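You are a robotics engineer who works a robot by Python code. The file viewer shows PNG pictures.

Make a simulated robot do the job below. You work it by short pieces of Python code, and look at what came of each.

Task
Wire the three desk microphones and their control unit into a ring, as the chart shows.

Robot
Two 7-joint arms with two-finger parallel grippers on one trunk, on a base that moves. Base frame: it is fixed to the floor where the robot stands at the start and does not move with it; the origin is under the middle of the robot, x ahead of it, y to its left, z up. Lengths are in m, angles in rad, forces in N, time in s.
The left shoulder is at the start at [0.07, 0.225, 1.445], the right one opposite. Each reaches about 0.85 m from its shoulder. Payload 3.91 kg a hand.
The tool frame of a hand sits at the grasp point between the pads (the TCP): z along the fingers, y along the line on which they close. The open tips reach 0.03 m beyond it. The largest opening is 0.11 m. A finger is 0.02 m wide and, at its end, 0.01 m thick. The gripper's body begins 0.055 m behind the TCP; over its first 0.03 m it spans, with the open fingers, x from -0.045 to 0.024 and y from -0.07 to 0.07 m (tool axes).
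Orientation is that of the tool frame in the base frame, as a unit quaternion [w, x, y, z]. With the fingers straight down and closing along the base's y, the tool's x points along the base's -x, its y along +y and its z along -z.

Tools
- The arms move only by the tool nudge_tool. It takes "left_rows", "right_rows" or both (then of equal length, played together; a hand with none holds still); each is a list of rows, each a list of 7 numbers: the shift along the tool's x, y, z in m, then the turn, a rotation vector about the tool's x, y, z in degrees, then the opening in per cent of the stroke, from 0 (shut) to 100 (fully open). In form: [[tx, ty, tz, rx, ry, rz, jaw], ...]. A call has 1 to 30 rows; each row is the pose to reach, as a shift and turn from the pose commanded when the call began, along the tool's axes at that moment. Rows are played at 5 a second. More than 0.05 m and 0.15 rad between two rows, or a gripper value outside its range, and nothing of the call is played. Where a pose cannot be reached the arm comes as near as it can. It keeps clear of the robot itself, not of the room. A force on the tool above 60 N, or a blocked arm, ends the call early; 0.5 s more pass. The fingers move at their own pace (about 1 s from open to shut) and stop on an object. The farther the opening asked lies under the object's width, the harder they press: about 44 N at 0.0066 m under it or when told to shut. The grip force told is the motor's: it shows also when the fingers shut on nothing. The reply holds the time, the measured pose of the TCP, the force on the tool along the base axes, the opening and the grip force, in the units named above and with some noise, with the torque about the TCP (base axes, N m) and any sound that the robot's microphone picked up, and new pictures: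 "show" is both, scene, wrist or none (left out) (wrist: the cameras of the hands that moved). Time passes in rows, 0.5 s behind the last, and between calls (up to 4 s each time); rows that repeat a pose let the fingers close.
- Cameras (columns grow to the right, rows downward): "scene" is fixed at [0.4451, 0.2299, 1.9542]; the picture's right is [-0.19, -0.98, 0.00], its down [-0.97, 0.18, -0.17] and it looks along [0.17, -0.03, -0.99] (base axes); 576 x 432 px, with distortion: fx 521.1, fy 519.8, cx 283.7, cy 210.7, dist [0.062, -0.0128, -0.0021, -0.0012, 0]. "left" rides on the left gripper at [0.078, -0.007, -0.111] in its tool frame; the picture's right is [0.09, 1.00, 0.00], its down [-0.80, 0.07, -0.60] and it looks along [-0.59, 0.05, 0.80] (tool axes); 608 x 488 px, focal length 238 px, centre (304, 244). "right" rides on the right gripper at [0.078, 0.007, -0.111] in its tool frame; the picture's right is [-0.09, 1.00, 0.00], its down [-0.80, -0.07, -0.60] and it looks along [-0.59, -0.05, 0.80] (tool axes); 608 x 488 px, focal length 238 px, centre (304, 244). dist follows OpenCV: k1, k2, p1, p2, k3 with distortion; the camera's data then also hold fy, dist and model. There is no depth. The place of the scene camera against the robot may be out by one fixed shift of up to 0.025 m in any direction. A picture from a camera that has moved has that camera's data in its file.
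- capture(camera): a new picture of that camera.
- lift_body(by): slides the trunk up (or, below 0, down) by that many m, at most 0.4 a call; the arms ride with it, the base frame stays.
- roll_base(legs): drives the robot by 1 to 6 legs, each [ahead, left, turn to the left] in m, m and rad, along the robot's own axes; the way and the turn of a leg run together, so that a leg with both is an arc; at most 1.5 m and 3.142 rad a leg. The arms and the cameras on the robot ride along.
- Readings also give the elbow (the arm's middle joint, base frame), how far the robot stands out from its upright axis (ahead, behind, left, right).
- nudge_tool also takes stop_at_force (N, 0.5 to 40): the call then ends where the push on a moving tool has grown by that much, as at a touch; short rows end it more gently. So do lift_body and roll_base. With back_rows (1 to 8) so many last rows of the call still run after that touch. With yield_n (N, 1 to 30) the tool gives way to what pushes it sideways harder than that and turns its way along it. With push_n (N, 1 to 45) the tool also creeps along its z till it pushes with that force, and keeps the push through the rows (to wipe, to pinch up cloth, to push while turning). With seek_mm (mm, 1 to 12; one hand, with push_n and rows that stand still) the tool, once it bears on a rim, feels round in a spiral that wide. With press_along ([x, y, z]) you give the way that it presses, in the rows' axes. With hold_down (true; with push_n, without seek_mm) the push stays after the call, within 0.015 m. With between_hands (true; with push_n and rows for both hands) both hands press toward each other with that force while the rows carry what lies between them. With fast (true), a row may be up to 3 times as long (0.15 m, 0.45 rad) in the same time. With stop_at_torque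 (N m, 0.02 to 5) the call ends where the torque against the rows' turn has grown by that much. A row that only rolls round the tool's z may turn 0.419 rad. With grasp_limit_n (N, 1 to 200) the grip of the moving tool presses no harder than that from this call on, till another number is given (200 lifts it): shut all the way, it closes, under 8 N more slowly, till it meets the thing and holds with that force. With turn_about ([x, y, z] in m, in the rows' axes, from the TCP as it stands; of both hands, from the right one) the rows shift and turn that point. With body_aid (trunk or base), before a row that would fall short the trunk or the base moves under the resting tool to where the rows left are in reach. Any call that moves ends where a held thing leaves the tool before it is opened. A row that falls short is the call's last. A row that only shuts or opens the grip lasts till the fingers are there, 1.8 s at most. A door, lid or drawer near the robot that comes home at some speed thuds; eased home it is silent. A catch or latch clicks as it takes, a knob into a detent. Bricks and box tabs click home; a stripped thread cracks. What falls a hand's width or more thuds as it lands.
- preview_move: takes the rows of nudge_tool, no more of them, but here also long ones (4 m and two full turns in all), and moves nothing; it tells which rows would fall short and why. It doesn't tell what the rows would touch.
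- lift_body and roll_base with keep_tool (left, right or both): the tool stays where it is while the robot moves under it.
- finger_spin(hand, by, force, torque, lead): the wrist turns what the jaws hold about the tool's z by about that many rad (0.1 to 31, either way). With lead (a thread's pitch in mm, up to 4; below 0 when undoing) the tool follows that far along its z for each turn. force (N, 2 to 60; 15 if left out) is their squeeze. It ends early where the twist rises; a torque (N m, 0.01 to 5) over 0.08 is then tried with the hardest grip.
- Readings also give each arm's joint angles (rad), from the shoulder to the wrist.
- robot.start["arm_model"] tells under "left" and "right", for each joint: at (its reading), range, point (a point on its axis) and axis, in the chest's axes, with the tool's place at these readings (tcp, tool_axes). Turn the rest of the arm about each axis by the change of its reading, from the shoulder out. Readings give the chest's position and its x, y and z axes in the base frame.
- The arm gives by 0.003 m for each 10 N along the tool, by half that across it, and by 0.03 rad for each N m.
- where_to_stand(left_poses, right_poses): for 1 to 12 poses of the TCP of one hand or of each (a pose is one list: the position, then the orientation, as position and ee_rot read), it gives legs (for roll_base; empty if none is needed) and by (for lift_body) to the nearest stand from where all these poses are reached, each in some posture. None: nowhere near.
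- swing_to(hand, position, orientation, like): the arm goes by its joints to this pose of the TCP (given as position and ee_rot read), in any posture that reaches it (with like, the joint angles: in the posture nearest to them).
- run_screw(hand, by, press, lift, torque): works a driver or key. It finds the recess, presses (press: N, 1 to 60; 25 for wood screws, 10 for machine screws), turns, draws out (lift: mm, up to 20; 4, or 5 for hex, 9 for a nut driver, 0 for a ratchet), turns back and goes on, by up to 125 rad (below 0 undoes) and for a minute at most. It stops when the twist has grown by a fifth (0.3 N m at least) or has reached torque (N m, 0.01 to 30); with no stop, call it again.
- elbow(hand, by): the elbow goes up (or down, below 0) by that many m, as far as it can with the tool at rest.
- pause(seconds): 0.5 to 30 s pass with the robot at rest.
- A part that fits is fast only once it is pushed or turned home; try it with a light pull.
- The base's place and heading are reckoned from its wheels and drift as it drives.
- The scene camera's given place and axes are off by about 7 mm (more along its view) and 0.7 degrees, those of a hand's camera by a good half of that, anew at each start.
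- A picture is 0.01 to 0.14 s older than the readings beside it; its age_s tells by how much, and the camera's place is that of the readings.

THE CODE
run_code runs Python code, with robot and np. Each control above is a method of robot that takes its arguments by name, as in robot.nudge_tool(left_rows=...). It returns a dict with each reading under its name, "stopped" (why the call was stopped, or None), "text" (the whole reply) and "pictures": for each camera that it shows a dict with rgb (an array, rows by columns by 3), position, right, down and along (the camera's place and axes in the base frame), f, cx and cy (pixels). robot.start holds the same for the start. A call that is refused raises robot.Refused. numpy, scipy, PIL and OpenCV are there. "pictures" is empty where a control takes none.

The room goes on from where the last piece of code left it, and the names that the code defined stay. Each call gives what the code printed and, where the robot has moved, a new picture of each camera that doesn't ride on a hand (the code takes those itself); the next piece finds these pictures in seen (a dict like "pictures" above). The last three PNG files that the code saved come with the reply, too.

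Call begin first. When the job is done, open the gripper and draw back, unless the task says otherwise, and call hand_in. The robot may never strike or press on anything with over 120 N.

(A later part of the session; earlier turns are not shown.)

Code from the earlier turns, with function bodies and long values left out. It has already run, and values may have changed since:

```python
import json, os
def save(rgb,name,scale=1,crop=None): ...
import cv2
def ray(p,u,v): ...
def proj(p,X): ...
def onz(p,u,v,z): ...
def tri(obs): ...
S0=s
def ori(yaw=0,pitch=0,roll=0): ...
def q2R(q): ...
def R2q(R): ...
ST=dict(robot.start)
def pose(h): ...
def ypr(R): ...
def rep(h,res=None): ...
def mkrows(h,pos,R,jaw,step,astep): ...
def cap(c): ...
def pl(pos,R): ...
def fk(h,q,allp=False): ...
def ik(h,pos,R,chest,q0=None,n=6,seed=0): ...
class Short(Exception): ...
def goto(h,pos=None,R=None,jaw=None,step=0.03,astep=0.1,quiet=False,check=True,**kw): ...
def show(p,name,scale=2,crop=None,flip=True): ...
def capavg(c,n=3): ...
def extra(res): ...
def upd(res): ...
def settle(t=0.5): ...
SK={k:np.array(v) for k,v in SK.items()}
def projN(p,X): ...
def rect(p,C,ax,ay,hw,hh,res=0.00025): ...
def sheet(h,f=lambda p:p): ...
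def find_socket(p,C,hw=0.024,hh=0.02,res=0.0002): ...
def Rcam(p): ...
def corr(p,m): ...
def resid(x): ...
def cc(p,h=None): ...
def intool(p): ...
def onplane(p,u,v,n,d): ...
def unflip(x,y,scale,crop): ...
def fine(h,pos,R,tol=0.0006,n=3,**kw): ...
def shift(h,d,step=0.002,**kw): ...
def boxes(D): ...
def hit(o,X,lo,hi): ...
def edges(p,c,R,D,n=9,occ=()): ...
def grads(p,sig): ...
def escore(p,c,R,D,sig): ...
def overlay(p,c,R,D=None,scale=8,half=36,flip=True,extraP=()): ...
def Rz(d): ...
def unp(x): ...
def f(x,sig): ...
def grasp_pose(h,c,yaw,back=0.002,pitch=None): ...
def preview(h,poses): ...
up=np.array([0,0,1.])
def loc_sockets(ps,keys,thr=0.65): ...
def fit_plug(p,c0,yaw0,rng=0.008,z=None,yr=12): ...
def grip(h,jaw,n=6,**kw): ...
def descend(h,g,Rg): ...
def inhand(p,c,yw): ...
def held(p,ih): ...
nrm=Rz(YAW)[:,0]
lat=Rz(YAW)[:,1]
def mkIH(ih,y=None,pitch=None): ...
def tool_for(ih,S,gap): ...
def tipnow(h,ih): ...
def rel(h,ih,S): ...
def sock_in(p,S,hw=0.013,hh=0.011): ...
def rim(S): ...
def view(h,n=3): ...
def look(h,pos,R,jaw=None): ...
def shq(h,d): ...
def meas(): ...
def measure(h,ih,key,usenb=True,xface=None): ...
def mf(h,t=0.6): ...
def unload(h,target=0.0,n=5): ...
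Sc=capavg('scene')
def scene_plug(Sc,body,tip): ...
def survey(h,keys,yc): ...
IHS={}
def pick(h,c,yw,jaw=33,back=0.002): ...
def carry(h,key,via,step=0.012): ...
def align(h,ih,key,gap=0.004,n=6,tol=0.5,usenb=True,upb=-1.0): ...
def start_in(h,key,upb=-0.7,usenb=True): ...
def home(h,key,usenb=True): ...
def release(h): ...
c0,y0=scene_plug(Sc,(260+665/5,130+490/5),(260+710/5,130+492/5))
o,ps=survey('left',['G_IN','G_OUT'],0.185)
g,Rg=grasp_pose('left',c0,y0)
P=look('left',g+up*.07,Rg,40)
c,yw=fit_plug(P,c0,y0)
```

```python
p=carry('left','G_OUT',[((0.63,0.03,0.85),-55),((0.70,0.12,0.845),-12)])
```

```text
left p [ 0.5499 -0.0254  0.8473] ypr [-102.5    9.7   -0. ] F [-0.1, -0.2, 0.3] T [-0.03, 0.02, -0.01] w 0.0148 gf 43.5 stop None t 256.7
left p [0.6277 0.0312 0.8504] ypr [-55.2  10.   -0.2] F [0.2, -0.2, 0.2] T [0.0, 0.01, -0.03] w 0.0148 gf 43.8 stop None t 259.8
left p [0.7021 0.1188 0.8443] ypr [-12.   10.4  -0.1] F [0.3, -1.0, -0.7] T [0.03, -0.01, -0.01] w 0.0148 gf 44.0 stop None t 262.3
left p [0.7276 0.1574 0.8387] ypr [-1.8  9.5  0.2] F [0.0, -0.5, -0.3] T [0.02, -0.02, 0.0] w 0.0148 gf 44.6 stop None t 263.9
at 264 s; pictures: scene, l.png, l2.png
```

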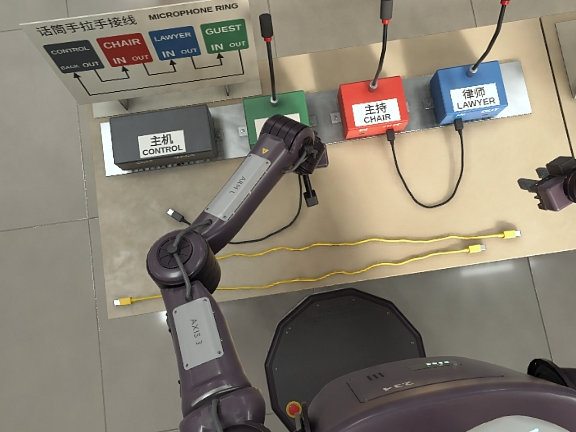

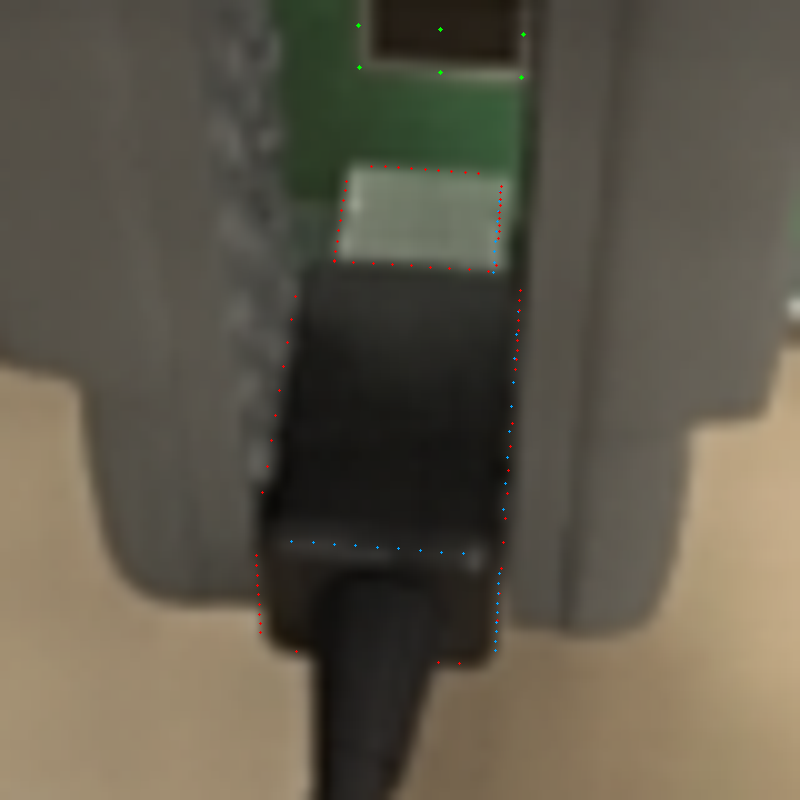

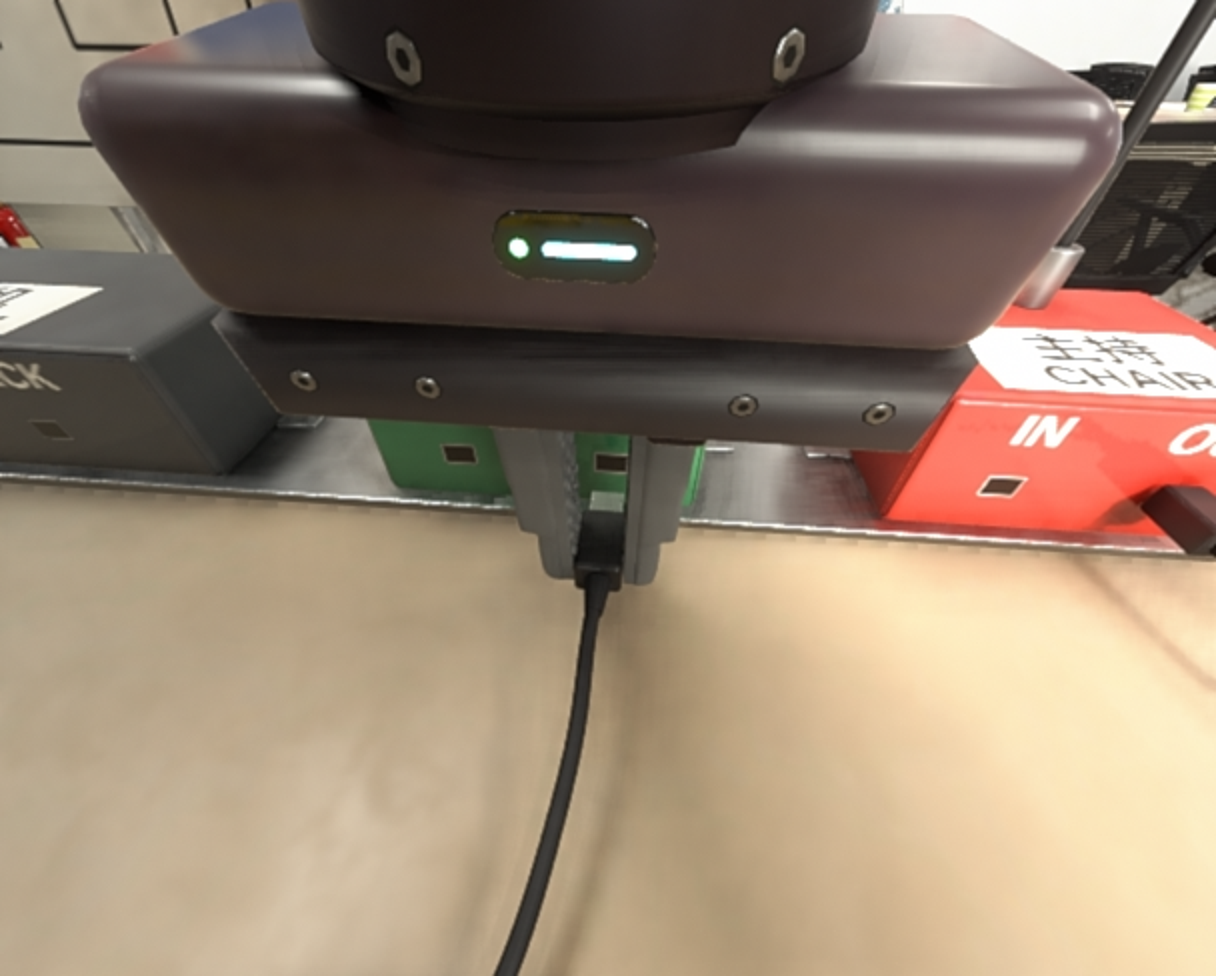

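```python
IHS['left'][0][1]=-0.0005
e,f_=start_in('left','G_OUT',upb=-1.4)
os.replace('l.png','l0.png')
if e[0]>4.5 and abs(f_@lat)<4 and abs(f_[2])<5:
    home('left','G_OUT')
```

```text
rel mm (gap,left,up) [-19.6   0.1  -0.7] score 0.94 S [0.7801 0.1538 0.8125] plug ypr [-1.9 -0.1  0.2]
  rel mm (gap,left,up) [-6.1  0.2  0.1] score 0.95 S [0.7794 0.1544 0.812 ] plug ypr [-1.9 -0.2  0.1]
  rel mm (gap,left,up) [-4.   0.6 -1.3] score 0.95 S [0.7792 0.1546 0.8127] plug ypr [-1.8 -0.1  0.3]
  rel mm (gap,left,up) [-4.   0.5 -1.4] score 0.95 S [0.7792 0.1546 0.8129] plug ypr [-1.9 -0.1  0.3]
  rel mm (gap,left,up) [-4.3 -0.7 -0.7] score 0.95 S [0.7796 0.1559 0.813 ] plug ypr [-1.9 -0.2  0.2]
  rel mm (gap,left,up) [-4.3 -0.5 -0.6] score 0.95 S [0.7796 0.1558 0.8128] plug ypr [-1.9 -0.2  0.2]
left p [0.7536 0.1543 0.8373] ypr [-1.9  9.2  0.4] F [-3.4, 0.7, -2.4] T [0.03, 0.14, -0.03] w 0.0148 gf 44.2 stop None t 271.7
  meanF (n,lat,up) [-3.4  0.3 -2.4] []
  rel mm (gap,left,up) [ 5.7  0.2 -2.5] score 0.94 S [0.7791 0.1538 0.8123] plug ypr [-2.  -0.6  0.3]
left p [0.7575 0.155  0.8369] ypr [-2.2  8.7  0.3] F [-9.3, 0.6, -0.3] T [0.01, 0.28, 0.0] w 0.0148 gf 43.7 stop None t 274.1
  meanF (n,lat,up) [-11.   -0.1  -0.9] []
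left p [0.7618 0.155  0.8372] ypr [-2.2  8.9  0.2] F [-9.5, 1.9, 0.1] T [0.03, 0.19, 0.01] w 0.0148 gf 44.2 stop None t 275.4
  >> ['heard: snap']
  meanF (n,lat,up) [-9.2  1.   0.2] []
left p [0.7619 0.1543 0.8377] ypr [-2.   8.8  0.4] F [-10.6, 2.7, 1.4] T [0.05, 0.22, 0.1] w 0.0148 gf 43.8 stop None t 276.6
  meanF (n,lat,up) [-12.1   2.4   1.5] []
  rel mm (gap,left,up) [14.6 -0.1 -2.1] score 0.94 S [0.78   0.1538 0.8125] plug ypr [-1.9 -0.9  0.5]
SNAP True
  meanF (n,lat,up) [-12.4   1.7   1.7] []
  meanF (n,lat,up) [-6.2  1.   0.2] []
  meanF (n,lat,up) [ 3.9 -1.  -3.8] []
  meanF (n,lat,up) [ 4.3 -0.9 -3.4] []
  meanF (n,lat,up) [ 4.3 -1.1 -3.3] []
  meanF (n,lat,up) [ 2.  -1.1 -2.6] []
  rel mm (gap,left,up) [13.9 -0.7 -1.2] score 0.95 S [0.7792 0.1544 0.8123] plug ypr [-2.  -0.2  0.1]
  meanF (n,lat,up) [ 2.1 -1.3 -2.8] []
  meanF (n,lat,up) [ 1.5 -1.6 -2.9] []
at 285 s; pictures: scene, l0.png, l.png
```

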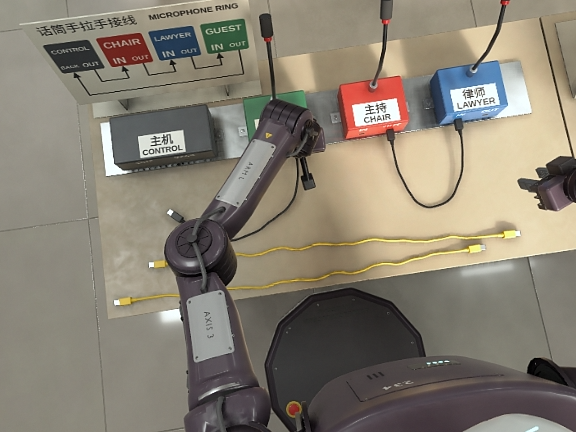

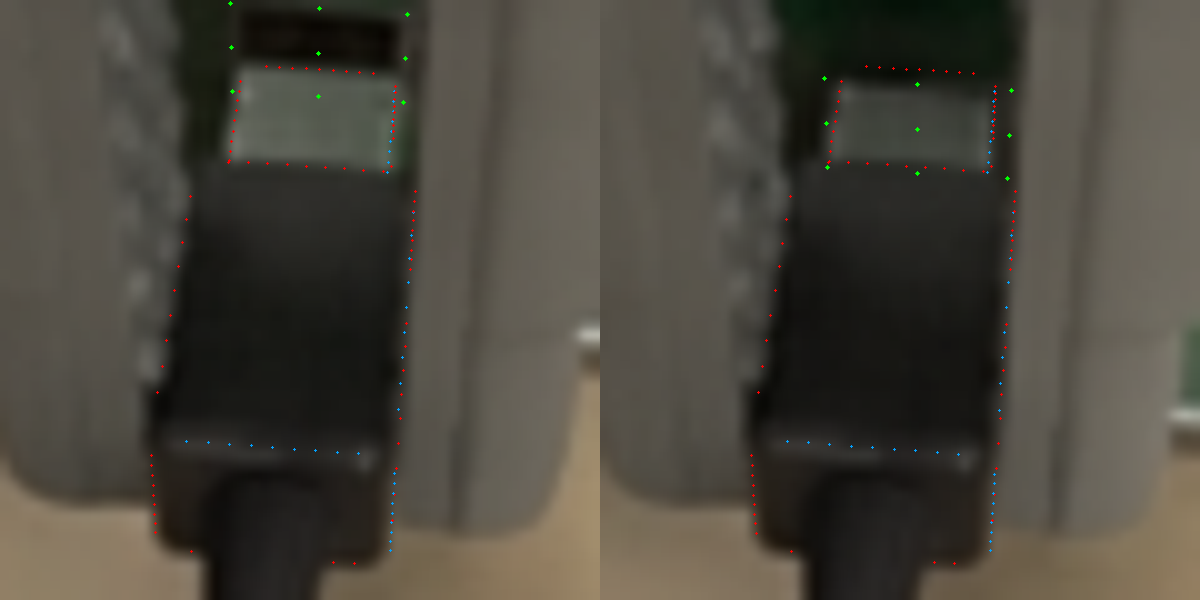

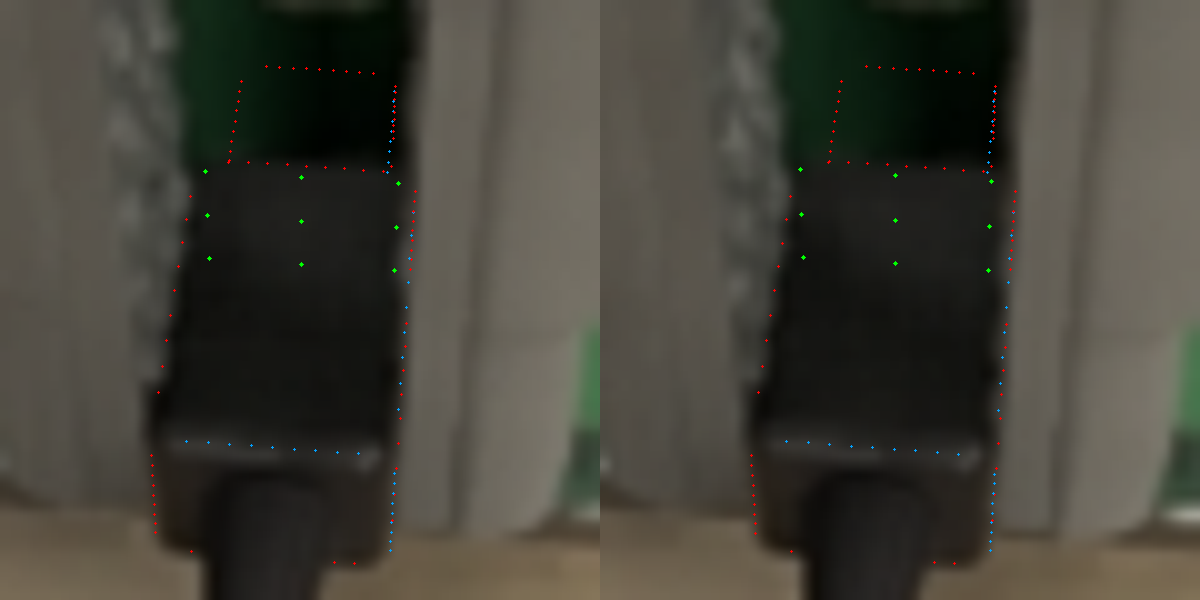

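```python
release('left')
goto('left',(0.70,0.30,0.92),ori(0,20))
ps=[look('left',(0.70,0.39,0.895),ori(12,25),100),look('left',(0.725,0.443,0.88),ori(-2,30)),look('left',(0.74,0.443,0.895),ori(-2,10)),look('left',(0.70,0.49,0.895),ori(-12,25))]
PK=ps
o=loc_sockets(ps,['K_OUT','K_BACK'],0.5)
save(np.clip(np.vstack([np.hstack([rect(p,SK[k],(0,-1,0),(0,0,-1),0.02,0.014,0.0002) for p in ps]) for k in('K_OUT','K_BACK')])*2.5,0,255),'r.png')
c0,y0=scene_plug(seen['scene'],(178,217),(170,211));print(c0,y0)
g,Rg=grasp_pose('left',c0,y0)
preview('left',[(g+up*.07,Rg),(g,Rg),(g+up*.03,Rg),((0.70,0.41,0.85),ori(10,10)),((0.72,0.40,0.84),ori(-2,10)),((0.77,0.40,0.84),ori(-2,10))])
```

```text
left p [0.7624 0.1567 0.838 ] ypr [-2.1  9.4  0.2] F [-0.9, -0.5, 0.2] T [-0.02, 0.01, 0.01] w 0.0303 gf 0.0 stop None t 286.9
  >> ['left_mean force: [-0.26, -0.65, -0.68]', 'right_mean force: [-0.1, -0.08, 0.1]']
left p [0.7581 0.1561 0.8928] ypr [-2.1  9.4  0.2] F [0.4, -0.6, 0.3] T [0.02, -0.01, -0.02] w 0.0303 gf 0.2 stop None t 289.3
left p [0.7017 0.3005 0.9205] ypr [ 0.5 19.9  0. ] F [0.1, -0.1, -0.8] T [0.01, 0.01, -0.02] w 0.0303 gf 0.1 stop None t 291.1
K_OUT [0.79   0.4918 0.8124] d [-0.0008  0.0038 -0.0012] [0.0003 0.0006 0.0005 0.0005]
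K_BACK [0.7866 0.4018 0.8126] d [-0.0014  0.0035 -0.0005] [0.0003 0.0006 0.0007 0.0007]
[0.6667 0.4382 0.79  ] 42.46638165624438
every row is in reach
at 299 s; pictures: scene, r.png
```

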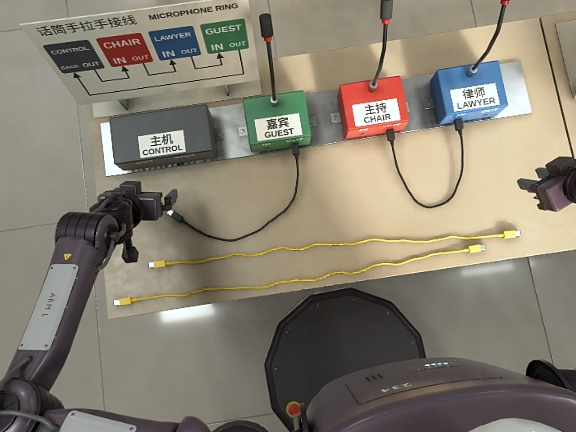

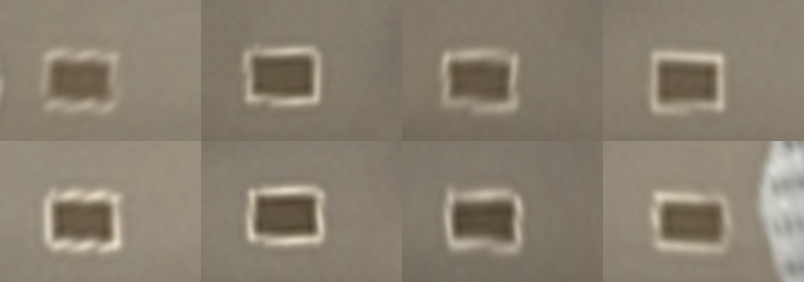

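```python
SK.update(o)
def find_socket(p,C,hw=0.024,hh=0.02,res=0.0002):
    im=rect(p,C,(0,-1,0),(0,0,-1),hw,hh,res).max(2).astype(np.float32)
    cy,cx=int(0.007/res),int(0.0095/res);best=None
    for rimv in(1.0,1.8,3.0):
        T=np.ones((2*cy+1,2*cx+1),np.float32)
        a,b=int(round(0.0051/res)),int(round(0.0073/res));T[cy-a:cy+a+1,cx-b:cx+b+1]=rimv
        a,b=int(round(0.004/res)),int(round(0.0063/res));T[cy-a:cy+a+1,cx-b:cx+b+1]=0
        T=cv2.GaussianBlur(T,(0,0),2.5)
        m=cv2.matchTemplate(im,T,cv2.TM_CCOEFF_NORMED)
        if best is None or m.max()>best[0]: best=(m.max(),np.unravel_index(m.argmax(),m.shape))
    j,i=best[1]
    X=np.array(C)+np.array([0,-1,0])*((i+cx)*res-hw)+np.array([0,0,-1])*((j+cy)*res-hh)
    return projN(p,X)[0],float(best[0])
o=loc_sockets(PK,['K_OUT','K_BACK'],0.8);SK.update(o)
P=look('left',g+up*.07,Rg,40);rep('left');print(ST['left_joint angles'])
c,yw=fit_plug(P,c0,y0);show(P,'l.png',2);save(overlay(P,c,Rz(yw)),'r.png')
```

```text
K_OUT [0.7897 0.4915 0.8128] d [-0.0004 -0.0003  0.0004] [0.0003 0.0005 0.0006 0.0005]
K_BACK [0.7869 0.4018 0.8124] d [ 0.0003 -0.     -0.0002] [0.0004 0.0006 0.0006 0.0006]
left p [0.6605 0.4297 0.8812] ypr [42.3 10.1  0.1] F [0.2, -0.4, 0.1] T [-0.01, -0.02, -0.01] w 0.0442 gf 0.0 stop None t 302.3
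[1.028, 0.998, -1.405, 1.562, -1.197, -0.449, 2.775]
plug [0.6645 0.4508 0.786 ] 45.9 0.227
at 302 s; pictures: scene, l.png, r.png
```

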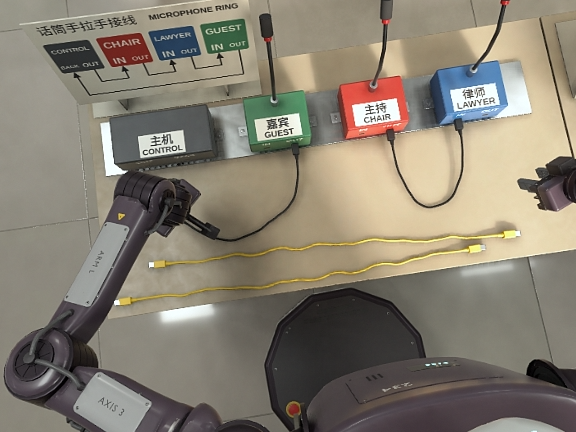

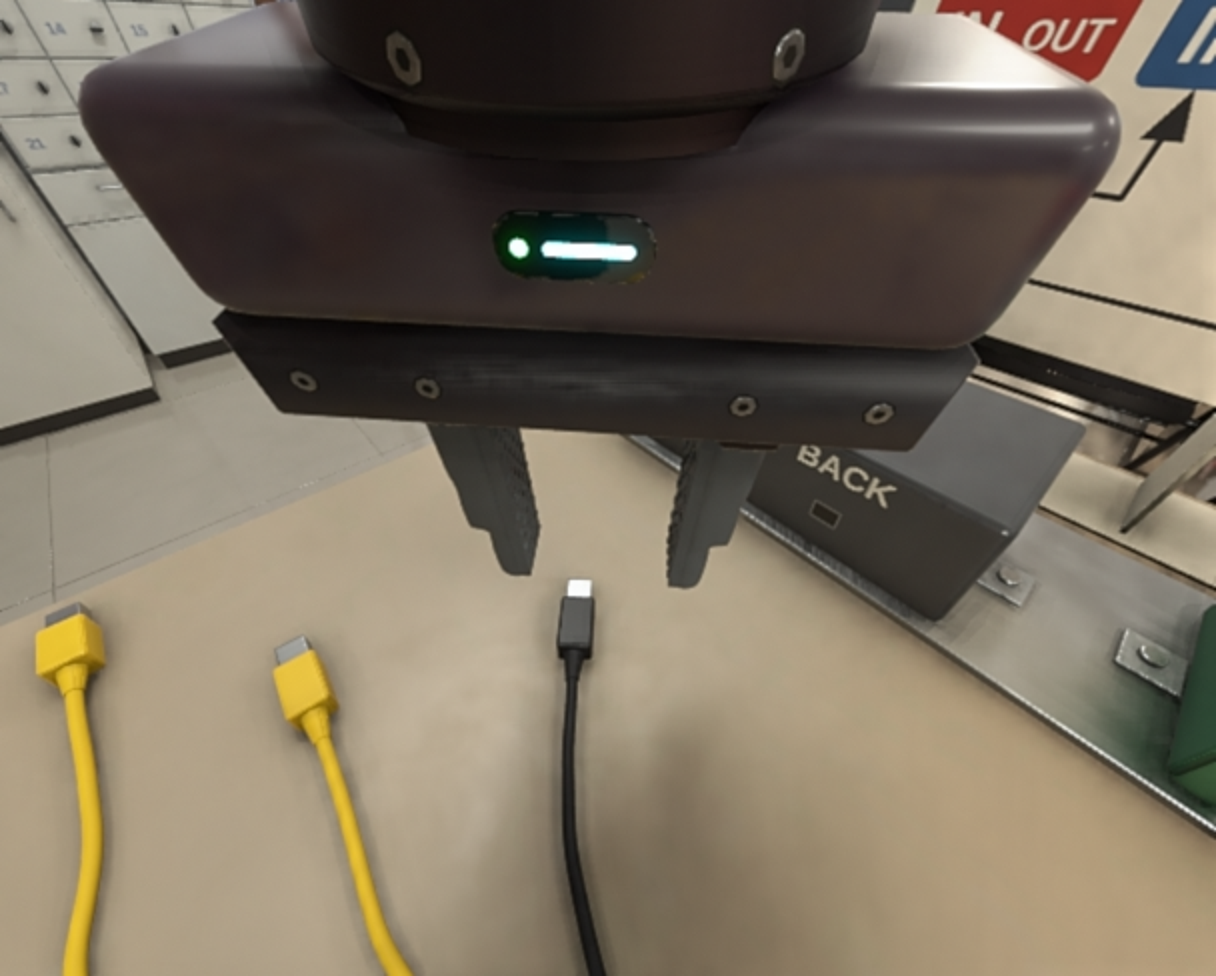

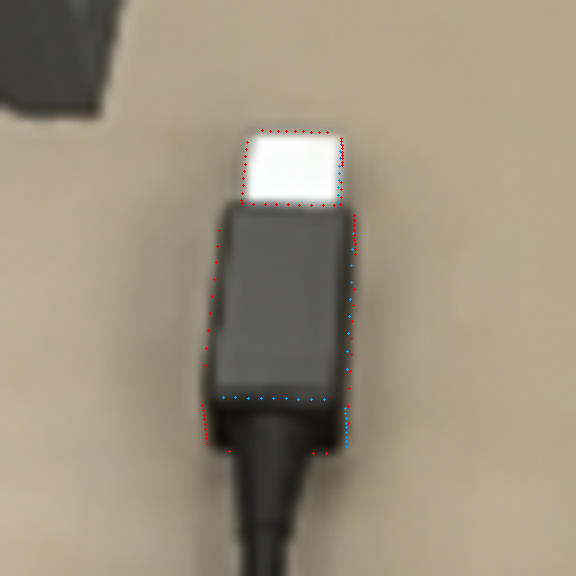

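```python
Pb=pick('left',c,yw,jaw=30,back=0.0025);os.replace('l.png','l0.png')
assert 0.0135<ST['left_grip_width']<0.016
p=carry('left','K_BACK',[((0.70,0.42,0.848),15)])
```

```text
plug [0.6655 0.4497 0.786 ] 45.3 0.194
left p [0.6609 0.444  0.8116] ypr [45.4 10.1 -0.2] F [0.0, -0.3, -0.5] T [-0.02, -0.01, 0.02] w 0.0332 gf 0.0 stop stopped in row 12 (left hand): the force on the tool changed by as much as was asked; the commanded pose now lies on the row's line, as far along as the tool got t 307.6
  >> ["stopped in row 12 (left hand): the force on the tool changed by as much as was asked; the commanded pose now lies on the row's line, as far along as the tool got"]
plug [0.6646 0.4492 0.786 ] 45.3 0.166
before [-0.0034  0.001   0.028 ]
left p [0.6604 0.444  0.8131] ypr [45.5 10.  -0.1] F [0.1, 0.3, 0.5] T [0.03, -0.03, 0.0] w 0.0147 gf 43.9 stop None t 310.4
  >> ['left_mean force: [-0.26, 0.23, 0.17]', 'right_mean force: [-0.05, -0.19, -0.01]']
plug [0.666  0.4485 0.786 ] 43.8 0.129
after [-0.0038 -0.0005  0.0285] yaw in hand -1.694609699375576
left p [0.6601 0.4437 0.849 ] ypr [45.4 10.1 -0.1] F [0.0, -0.1, 0.3] T [0.01, 0.0, -0.02] w 0.0147 gf 43.6 stop None t 312.0
left p [0.7017 0.4196 0.8477] ypr [15.1 10.1  0.1] F [0.6, -0.5, -0.3] T [0.01, 0.02, -0.02] w 0.0147 gf 44.1 stop None t 313.9
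left p [0.7291 0.4035 0.8391] ypr [-2.2 10.1 -0.2] F [0.0, -0.6, -0.6] T [-0.03, 0.0, 0.01] w 0.0147 gf 44.2 stop None t 315.4
at 316 s; pictures: scene, l0.png, l.png, l2.png
```

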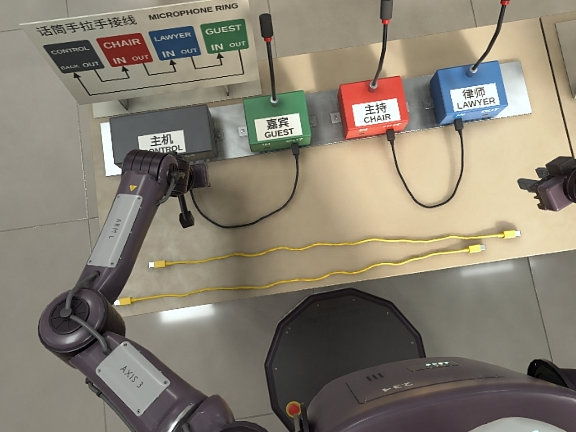

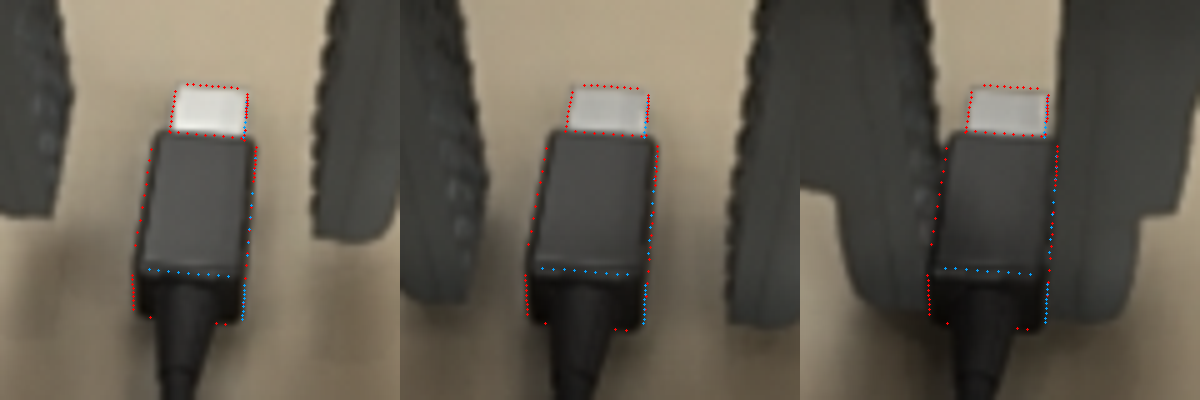

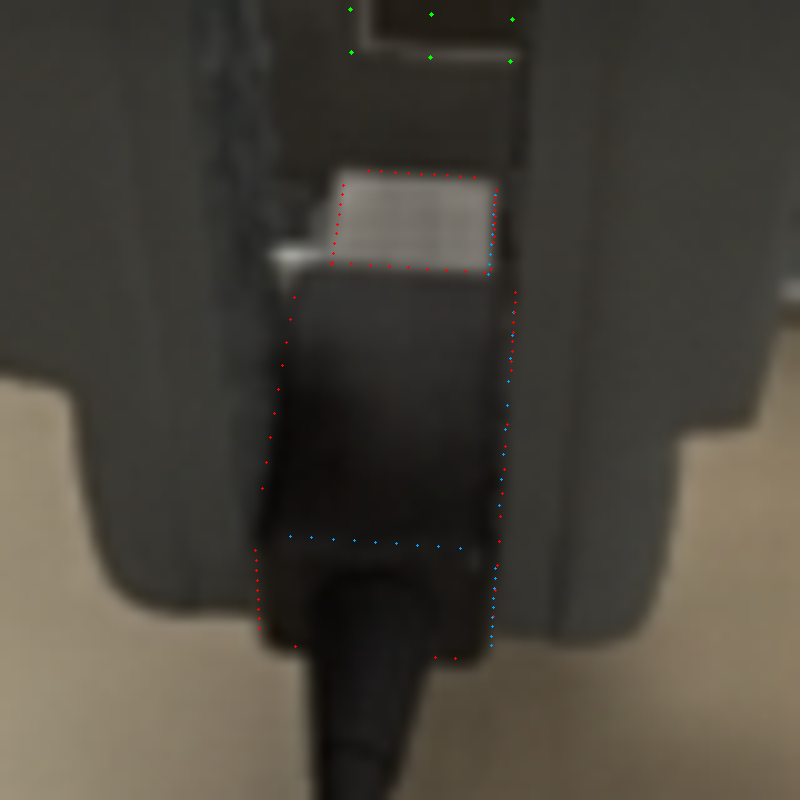

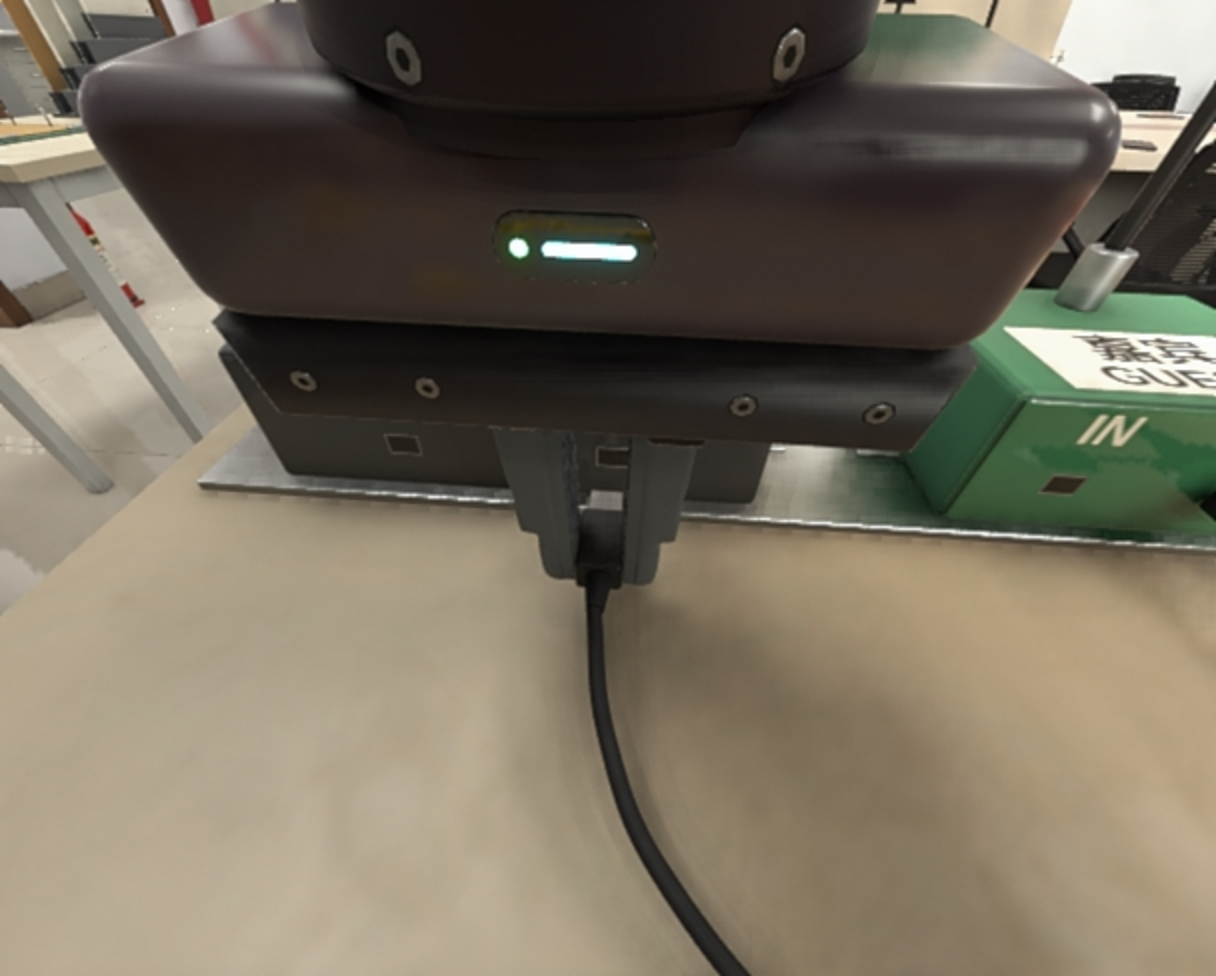

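```python
e,f_=start_in('left','K_BACK',upb=-1.6)
os.replace('l.png','l0.png')
if e[0]>4.5 and abs(f_@lat)<4 and abs(f_[2])<5:
    home('left','K_BACK')
```

```text
rel mm (gap,left,up) [-21.4   0.8  -2.3] score 0.92 S [0.7866 0.4001 0.8136] plug ypr [-2.2 -0.  -0.1]
  rel mm (gap,left,up) [-5.9  0.7 -1.9] score 0.92 S [0.787  0.4009 0.8138] plug ypr [-2.2 -0.  -0.2]
  rel mm (gap,left,up) [-3.7  0.3 -1.8] score 0.93 S [0.7865 0.4016 0.814 ] plug ypr [-2.2 -0.1 -0.2]
left p [0.7583 0.4034 0.8381] ypr [-2.1  9.6 -0.2] F [-3.0, 0.2, -3.3] T [0.07, 0.16, 0.01] w 0.0147 gf 43.9 stop None t 321.6
  meanF (n,lat,up) [-3.3  0.1 -2.5] []
  rel mm (gap,left,up) [ 5.3 -0.9 -1.5] score 0.93 S [0.7863 0.4016 0.813 ] plug ypr [-2.2 -0.5 -0.2]
left p [0.7631 0.4027 0.8391] ypr [-2.3  9.2 -0.3] F [-9.8, -0.8, -1.2] T [-0.02, 0.26, -0.03] w 0.0147 gf 44.0 stop None t 324.1
  meanF (n,lat,up) [-9.5 -0.9 -1.1] []
left p [0.7656 0.4029 0.8382] ypr [-2.2  9.2  0.1] F [-9.3, 0.6, -0.5] T [0.03, 0.27, 0.03] w 0.0147 gf 43.9 stop None t 325.5
  meanF (n,lat,up) [-9.1  1.2 -1.3] []
left p [0.7679 0.4026 0.8394] ypr [-2.2  9.1 -0.1] F [-9.5, 1.1, -0.6] T [0.03, 0.24, 0.03] w 0.0147 gf 43.8 stop None t 326.8
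  >> ['heard: snap']
  meanF (n,lat,up) [-9.2  1.  -1. ] []
left p [0.7681 0.4026 0.8394] ypr [-2.3  9.  -0.3] F [-10.6, -0.3, -0.8] T [0.01, 0.28, -0.01] w 0.0147 gf 44.1 stop None t 328.1
  meanF (n,lat,up) [-12.1  -0.6  -0.2] []
  rel mm (gap,left,up) [15.1 -0.3 -2.5] score 0.91 S [0.7866 0.402  0.8126] plug ypr [-2.2 -1.2 -0.1]
SNAP True
  meanF (n,lat,up) [-12.4  -0.5  -0.2] []
  meanF (n,lat,up) [-6.7  0.9 -2.1] []
  meanF (n,lat,up) [-1.1  0.1 -3.9] []
  meanF (n,lat,up) [ 1.9 -0.1 -3.9] []
  rel mm (gap,left,up) [15.4 -0.2 -2.5] score 0.92 S [0.7867 0.3999 0.8126] plug ypr [-2.2 -0.2 -0.2]
  meanF (n,lat,up) [ 2.3 -0.1 -3.2] []
  meanF (n,lat,up) [ 2.2 -0.1 -3.4] []
at 334 s; pictures: scene, l0.png, l.png
```

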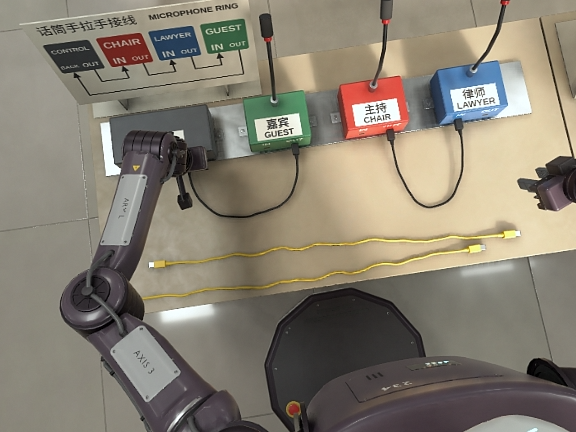

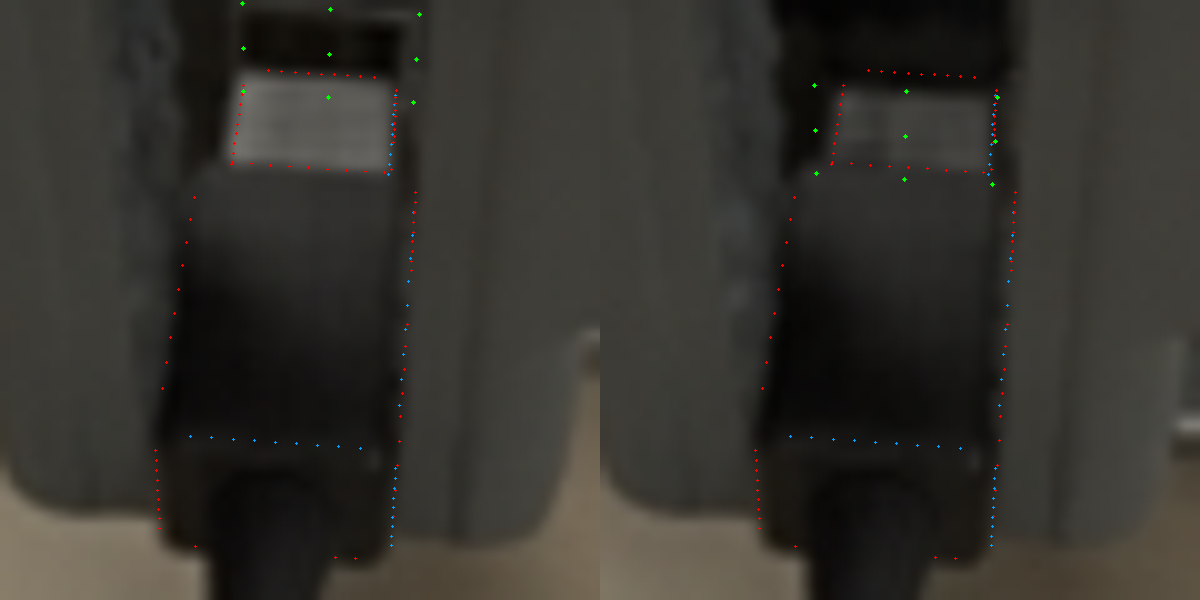

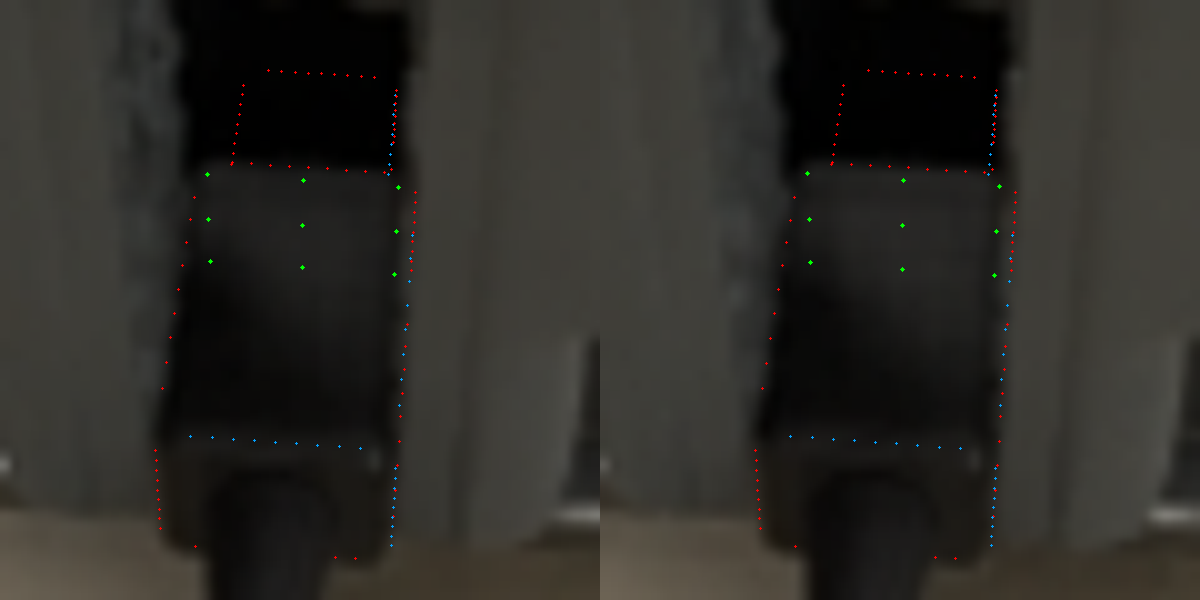

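```python
release('left')
goto('left',(0.68,0.34,0.96),ori(-15,15))
goto('left',(0.62,0.20,0.98),ori(-50,12))
goto('right',(0.54,-0.22,1.04),ori(20,20))
res=upd(robot.roll_base(legs=[[0.0,-0.32,0.0]]));print(extra(res),ST['robot x, y, heading'],ST['chest position']);rep('left');rep('right')
c0,y0=scene_plug(S0,(1273/2.5,585/2.5),(1296/2.5,583/2.5));print(c0,y0)
g,Rg=grasp_pose('left',c0,y0)
preview('left',[(g+up*.07,Rg),(g,Rg),(g+up*.03,Rg),((0.62,-0.29,0.85),ori(-45,10)),((0.71,-0.285,0.84),ori(-2,10)),((0.75,-0.285,0.84),ori(-2,10))])
```

```text
left p [0.7678 0.4017 0.8398] ypr [-2.2  9.8 -0.2] F [-0.2, 0.2, -0.1] T [0.01, 0.0, -0.01] w 0.0307 gf 0.0 stop None t 335.8
  >> ['left_mean force: [0.14, 0.05, -0.81]', 'right_mean force: [-0.01, 0.22, 0.01]']
left p [0.7616 0.4029 0.8953] ypr [-2.2  9.9 -0.2] F [-0.2, -0.1, 0.5] T [0.03, 0.01, 0.01] w 0.0307 gf 0.0 stop None t 337.6
left p [0.6802 0.3396 0.9605] ypr [-15.   15.3   0.2] F [-0.6, -0.1, -0.6] T [-0.02, 0.04, 0.02] w 0.0307 gf 0.1 stop None t 339.1
left p [0.621  0.1987 0.9787] ypr [-50.2  11.9  -0.1] F [-0.3, 0.2, 0.3] T [0.02, 0.0, -0.01] w 0.0307 gf 0.1 stop None t 341.5
right p [ 0.5393 -0.2168  1.0376] ypr [20.  20.1 -0.1] F [0.4, 0.6, 0.7] T [0.01, 0.0, -0.01] w 0.0308 gf 0.0 stop None t 343.1
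[] [0.1791, -0.2159, 0.003] [0.1853, -0.2206, 1.3209]
left p [ 0.6234 -0.1112  0.9798] ypr [-50.1  11.9  -0.3] F [0.2, 0.1, -0.7] T [0.01, -0.01, 0.0] w 0.0307 gf 0.0 stop None t 345.9
right p [ 0.5418 -0.5304  1.0378] ypr [19.8 20.2 -0. ] F [0.0, -0.3, 1.1] T [0.01, 0.0, 0.01] w 0.0308 gf 0.0 stop None t 345.9
[ 0.4899 -0.2824  0.79  ] -95.70558588899533
every row is in reach
at 346 s; pictures: scene
```

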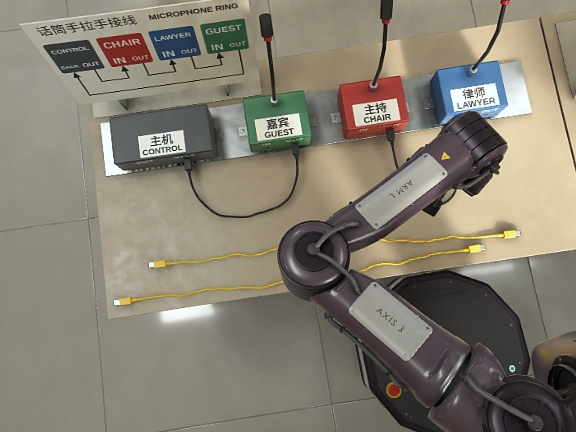

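```python
ps=[look('left',(0.69,-0.23,0.90),ori(-14,25),100),look('left',(0.715,-0.285,0.885),ori(-2,30)),look('left',(0.73,-0.285,0.90),ori(-2,10)),look('left',(0.70,-0.32,0.90),ori(8,25))]
o=loc_sockets(ps,['L_OUT','C_IN'],0.85)
save(np.clip(np.hstack([rect(p,SK['L_OUT'],(0,-1,0),(0,0,-1),0.02,0.014,0.0002) for p in ps]),0,255),'l0.png')
goto('left',(0.60,-0.28,0.91),ori(-50,10))
P=look('left',g+up*.07,Rg,40);rep('left');print(ST['left_joint angles'])
c,yw=fit_plug(P,c0,y0,0.01);show(P,'l.png',2);save(overlay(P,c,Rz(yw)),'r.png')
```

```text
L_OUT [ 0.7673 -0.2788  0.8123] d [ 0.0043  0.0054 -0.001 ] [0.0004 0.0004 0.0008 0.0006]
  low C_IN 0.24
C_IN [0.7747 0.006  0.813 ] d [-0.0008  0.0069  0.001 ] [0.0004 0.0007 0.0007]
left p [ 0.6013 -0.2805  0.9115] ypr [-49.7  10.   -0. ] F [0.3, 0.2, 0.0] T [-0.01, -0.02, 0.02] w 0.1095 gf 0.1 stop None t 356.8
left p [ 0.4876 -0.2762  0.883 ] ypr [-95.8  10.1  -0.3] F [0.4, 0.5, -0.4] T [-0.01, 0.01, -0.02] w 0.0435 gf 0.1 stop None t 359.6
[1.154, 0.213, -1.766, 1.765, -1.178, -0.422, 1.36]
plug [ 0.4912 -0.2774  0.786 ] -94.7 0.122
at 360 s; pictures: scene, l0.png, l.png, r.png
```

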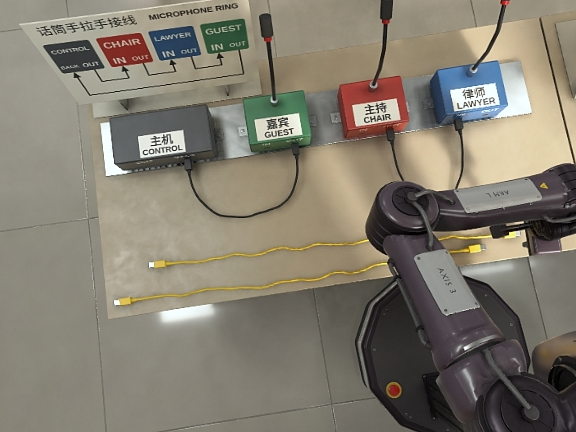

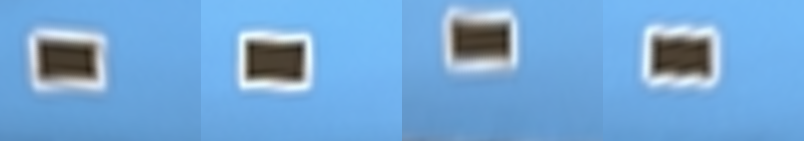

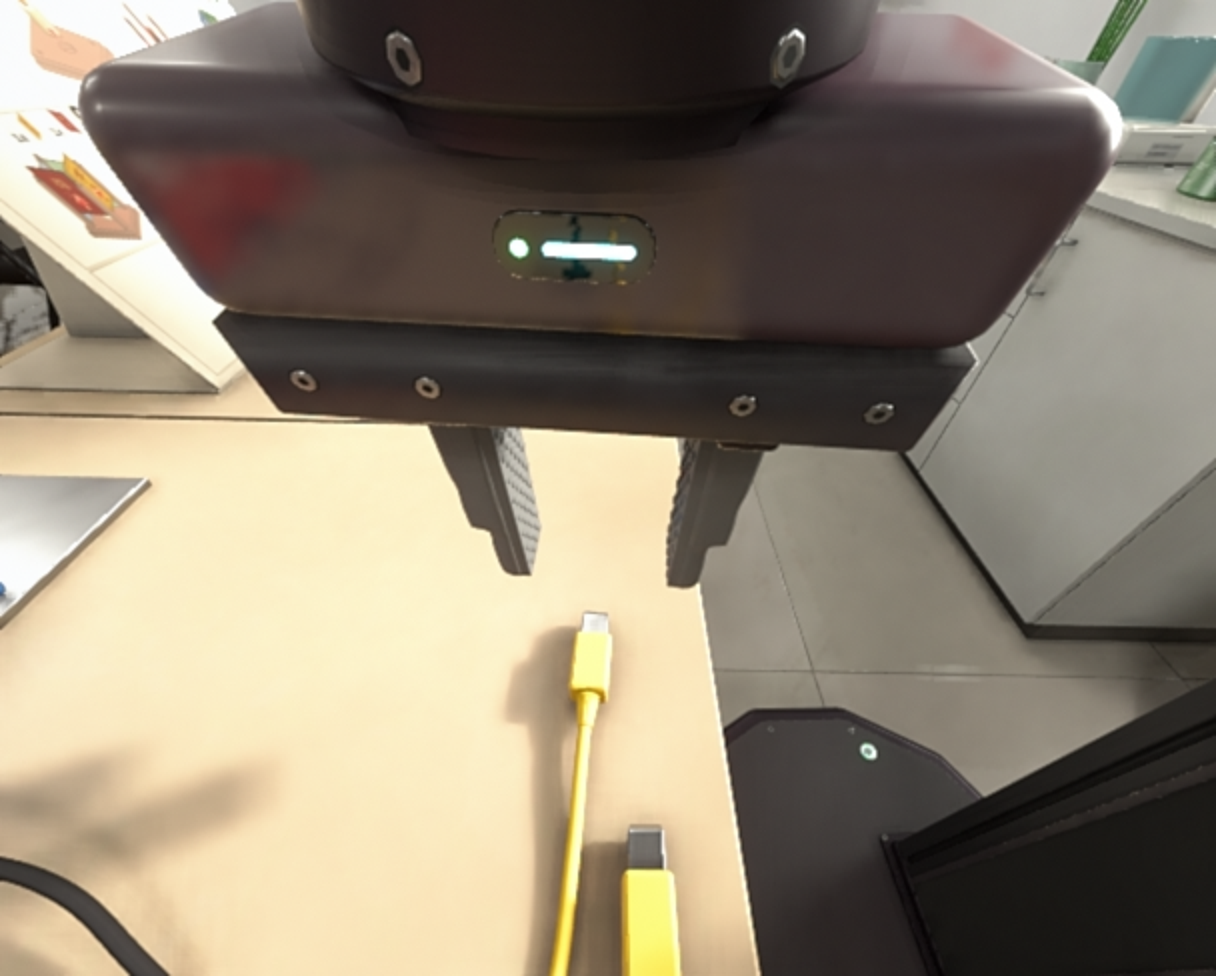

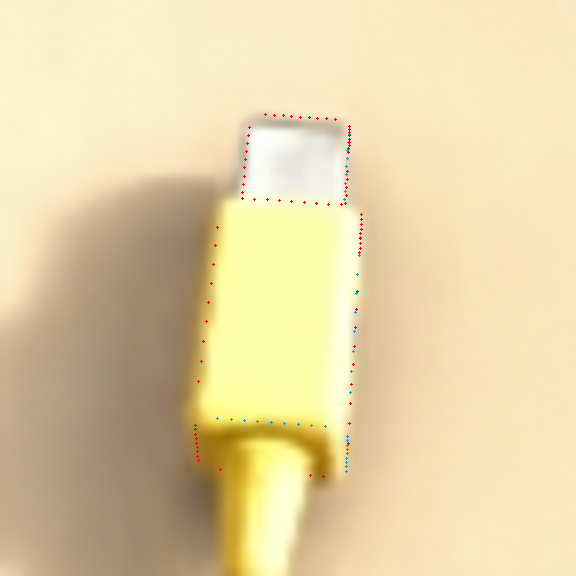

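```python
SK.update(o)
Pb=pick('left',c,yw,jaw=28,back=0.0025);os.replace('l.png','l0.png')
assert 0.0135<ST['left_grip_width']<0.016
p=carry('left','L_OUT',[((0.53,-0.33,0.86),-80),((0.61,-0.335,0.87),-40),((0.68,-0.30,0.855),-8)])
```

```text
plug [ 0.4925 -0.2775  0.786 ] -95.1 0.128
left p [ 0.4912 -0.2691  0.8124] ypr [-95.1  10.2  -0. ] F [0.0, -0.1, 0.5] T [-0.01, 0.01, 0.01] w 0.0308 gf 0.1 stop stopped in row 10 (left hand): the force on the tool changed by as much as was asked; the commanded pose now lies on the row's line, as far along as the tool got t 364.2
  >> ["stopped in row 10 (left hand): the force on the tool changed by as much as was asked; the commanded pose now lies on the row's line, as far along as the tool got"]
plug [ 0.4914 -0.2784  0.786 ] -93.7 0.124
before [-0.0036  0.0003  0.0278]
left p [ 0.4913 -0.2688  0.8129] ypr [-95.1  10.2  -0.2] F [0.8, -0.1, 0.3] T [0.0, -0.02, 0.01] w 0.0147 gf 43.8 stop None t 366.7
  >> ['left_mean force: [-0.09, -0.03, 0.02]', 'right_mean force: [-0.11, 0.1, -0.1]']
plug [ 0.4911 -0.2781  0.786 ] -94.5 0.147
after [-0.0036 -0.      0.0281] yaw in hand 0.7527022696080508
left p [ 0.4918 -0.2694  0.8474] ypr [-95.1  10.2  -0.2] F [0.4, 0.8, -0.5] T [0.0, 0.02, 0.02] w 0.0147 gf 43.8 stop None t 368.2
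left p [ 0.5274 -0.3297  0.8595] ypr [-80.2   9.8   0.1] F [0.1, -1.0, -0.4] T [0.02, -0.03, 0.0] w 0.0147 gf 43.7 stop None t 370.0
left p [ 0.6115 -0.3357  0.8714] ypr [-39.8  10.6   0.2] F [0.0, 0.6, -0.3] T [0.01, -0.01, -0.04] w 0.0147 gf 43.6 stop None t 372.3
left p [ 0.6787 -0.2989  0.8539] ypr [-8.2  9.5  0.1] F [0.1, 0.6, -1.3] T [0.01, 0.01, 0.0] w 0.0147 gf 44.4 stop None t 374.1
left p [ 0.7137 -0.2774  0.839 ] ypr [-2.  10.1  0.1] F [-0.6, -0.2, 0.4] T [0.01, -0.02, 0.0] w 0.0147 gf 43.7 stop None t 375.7
at 376 s; pictures: scene, l0.png, l.png, l2.png
```

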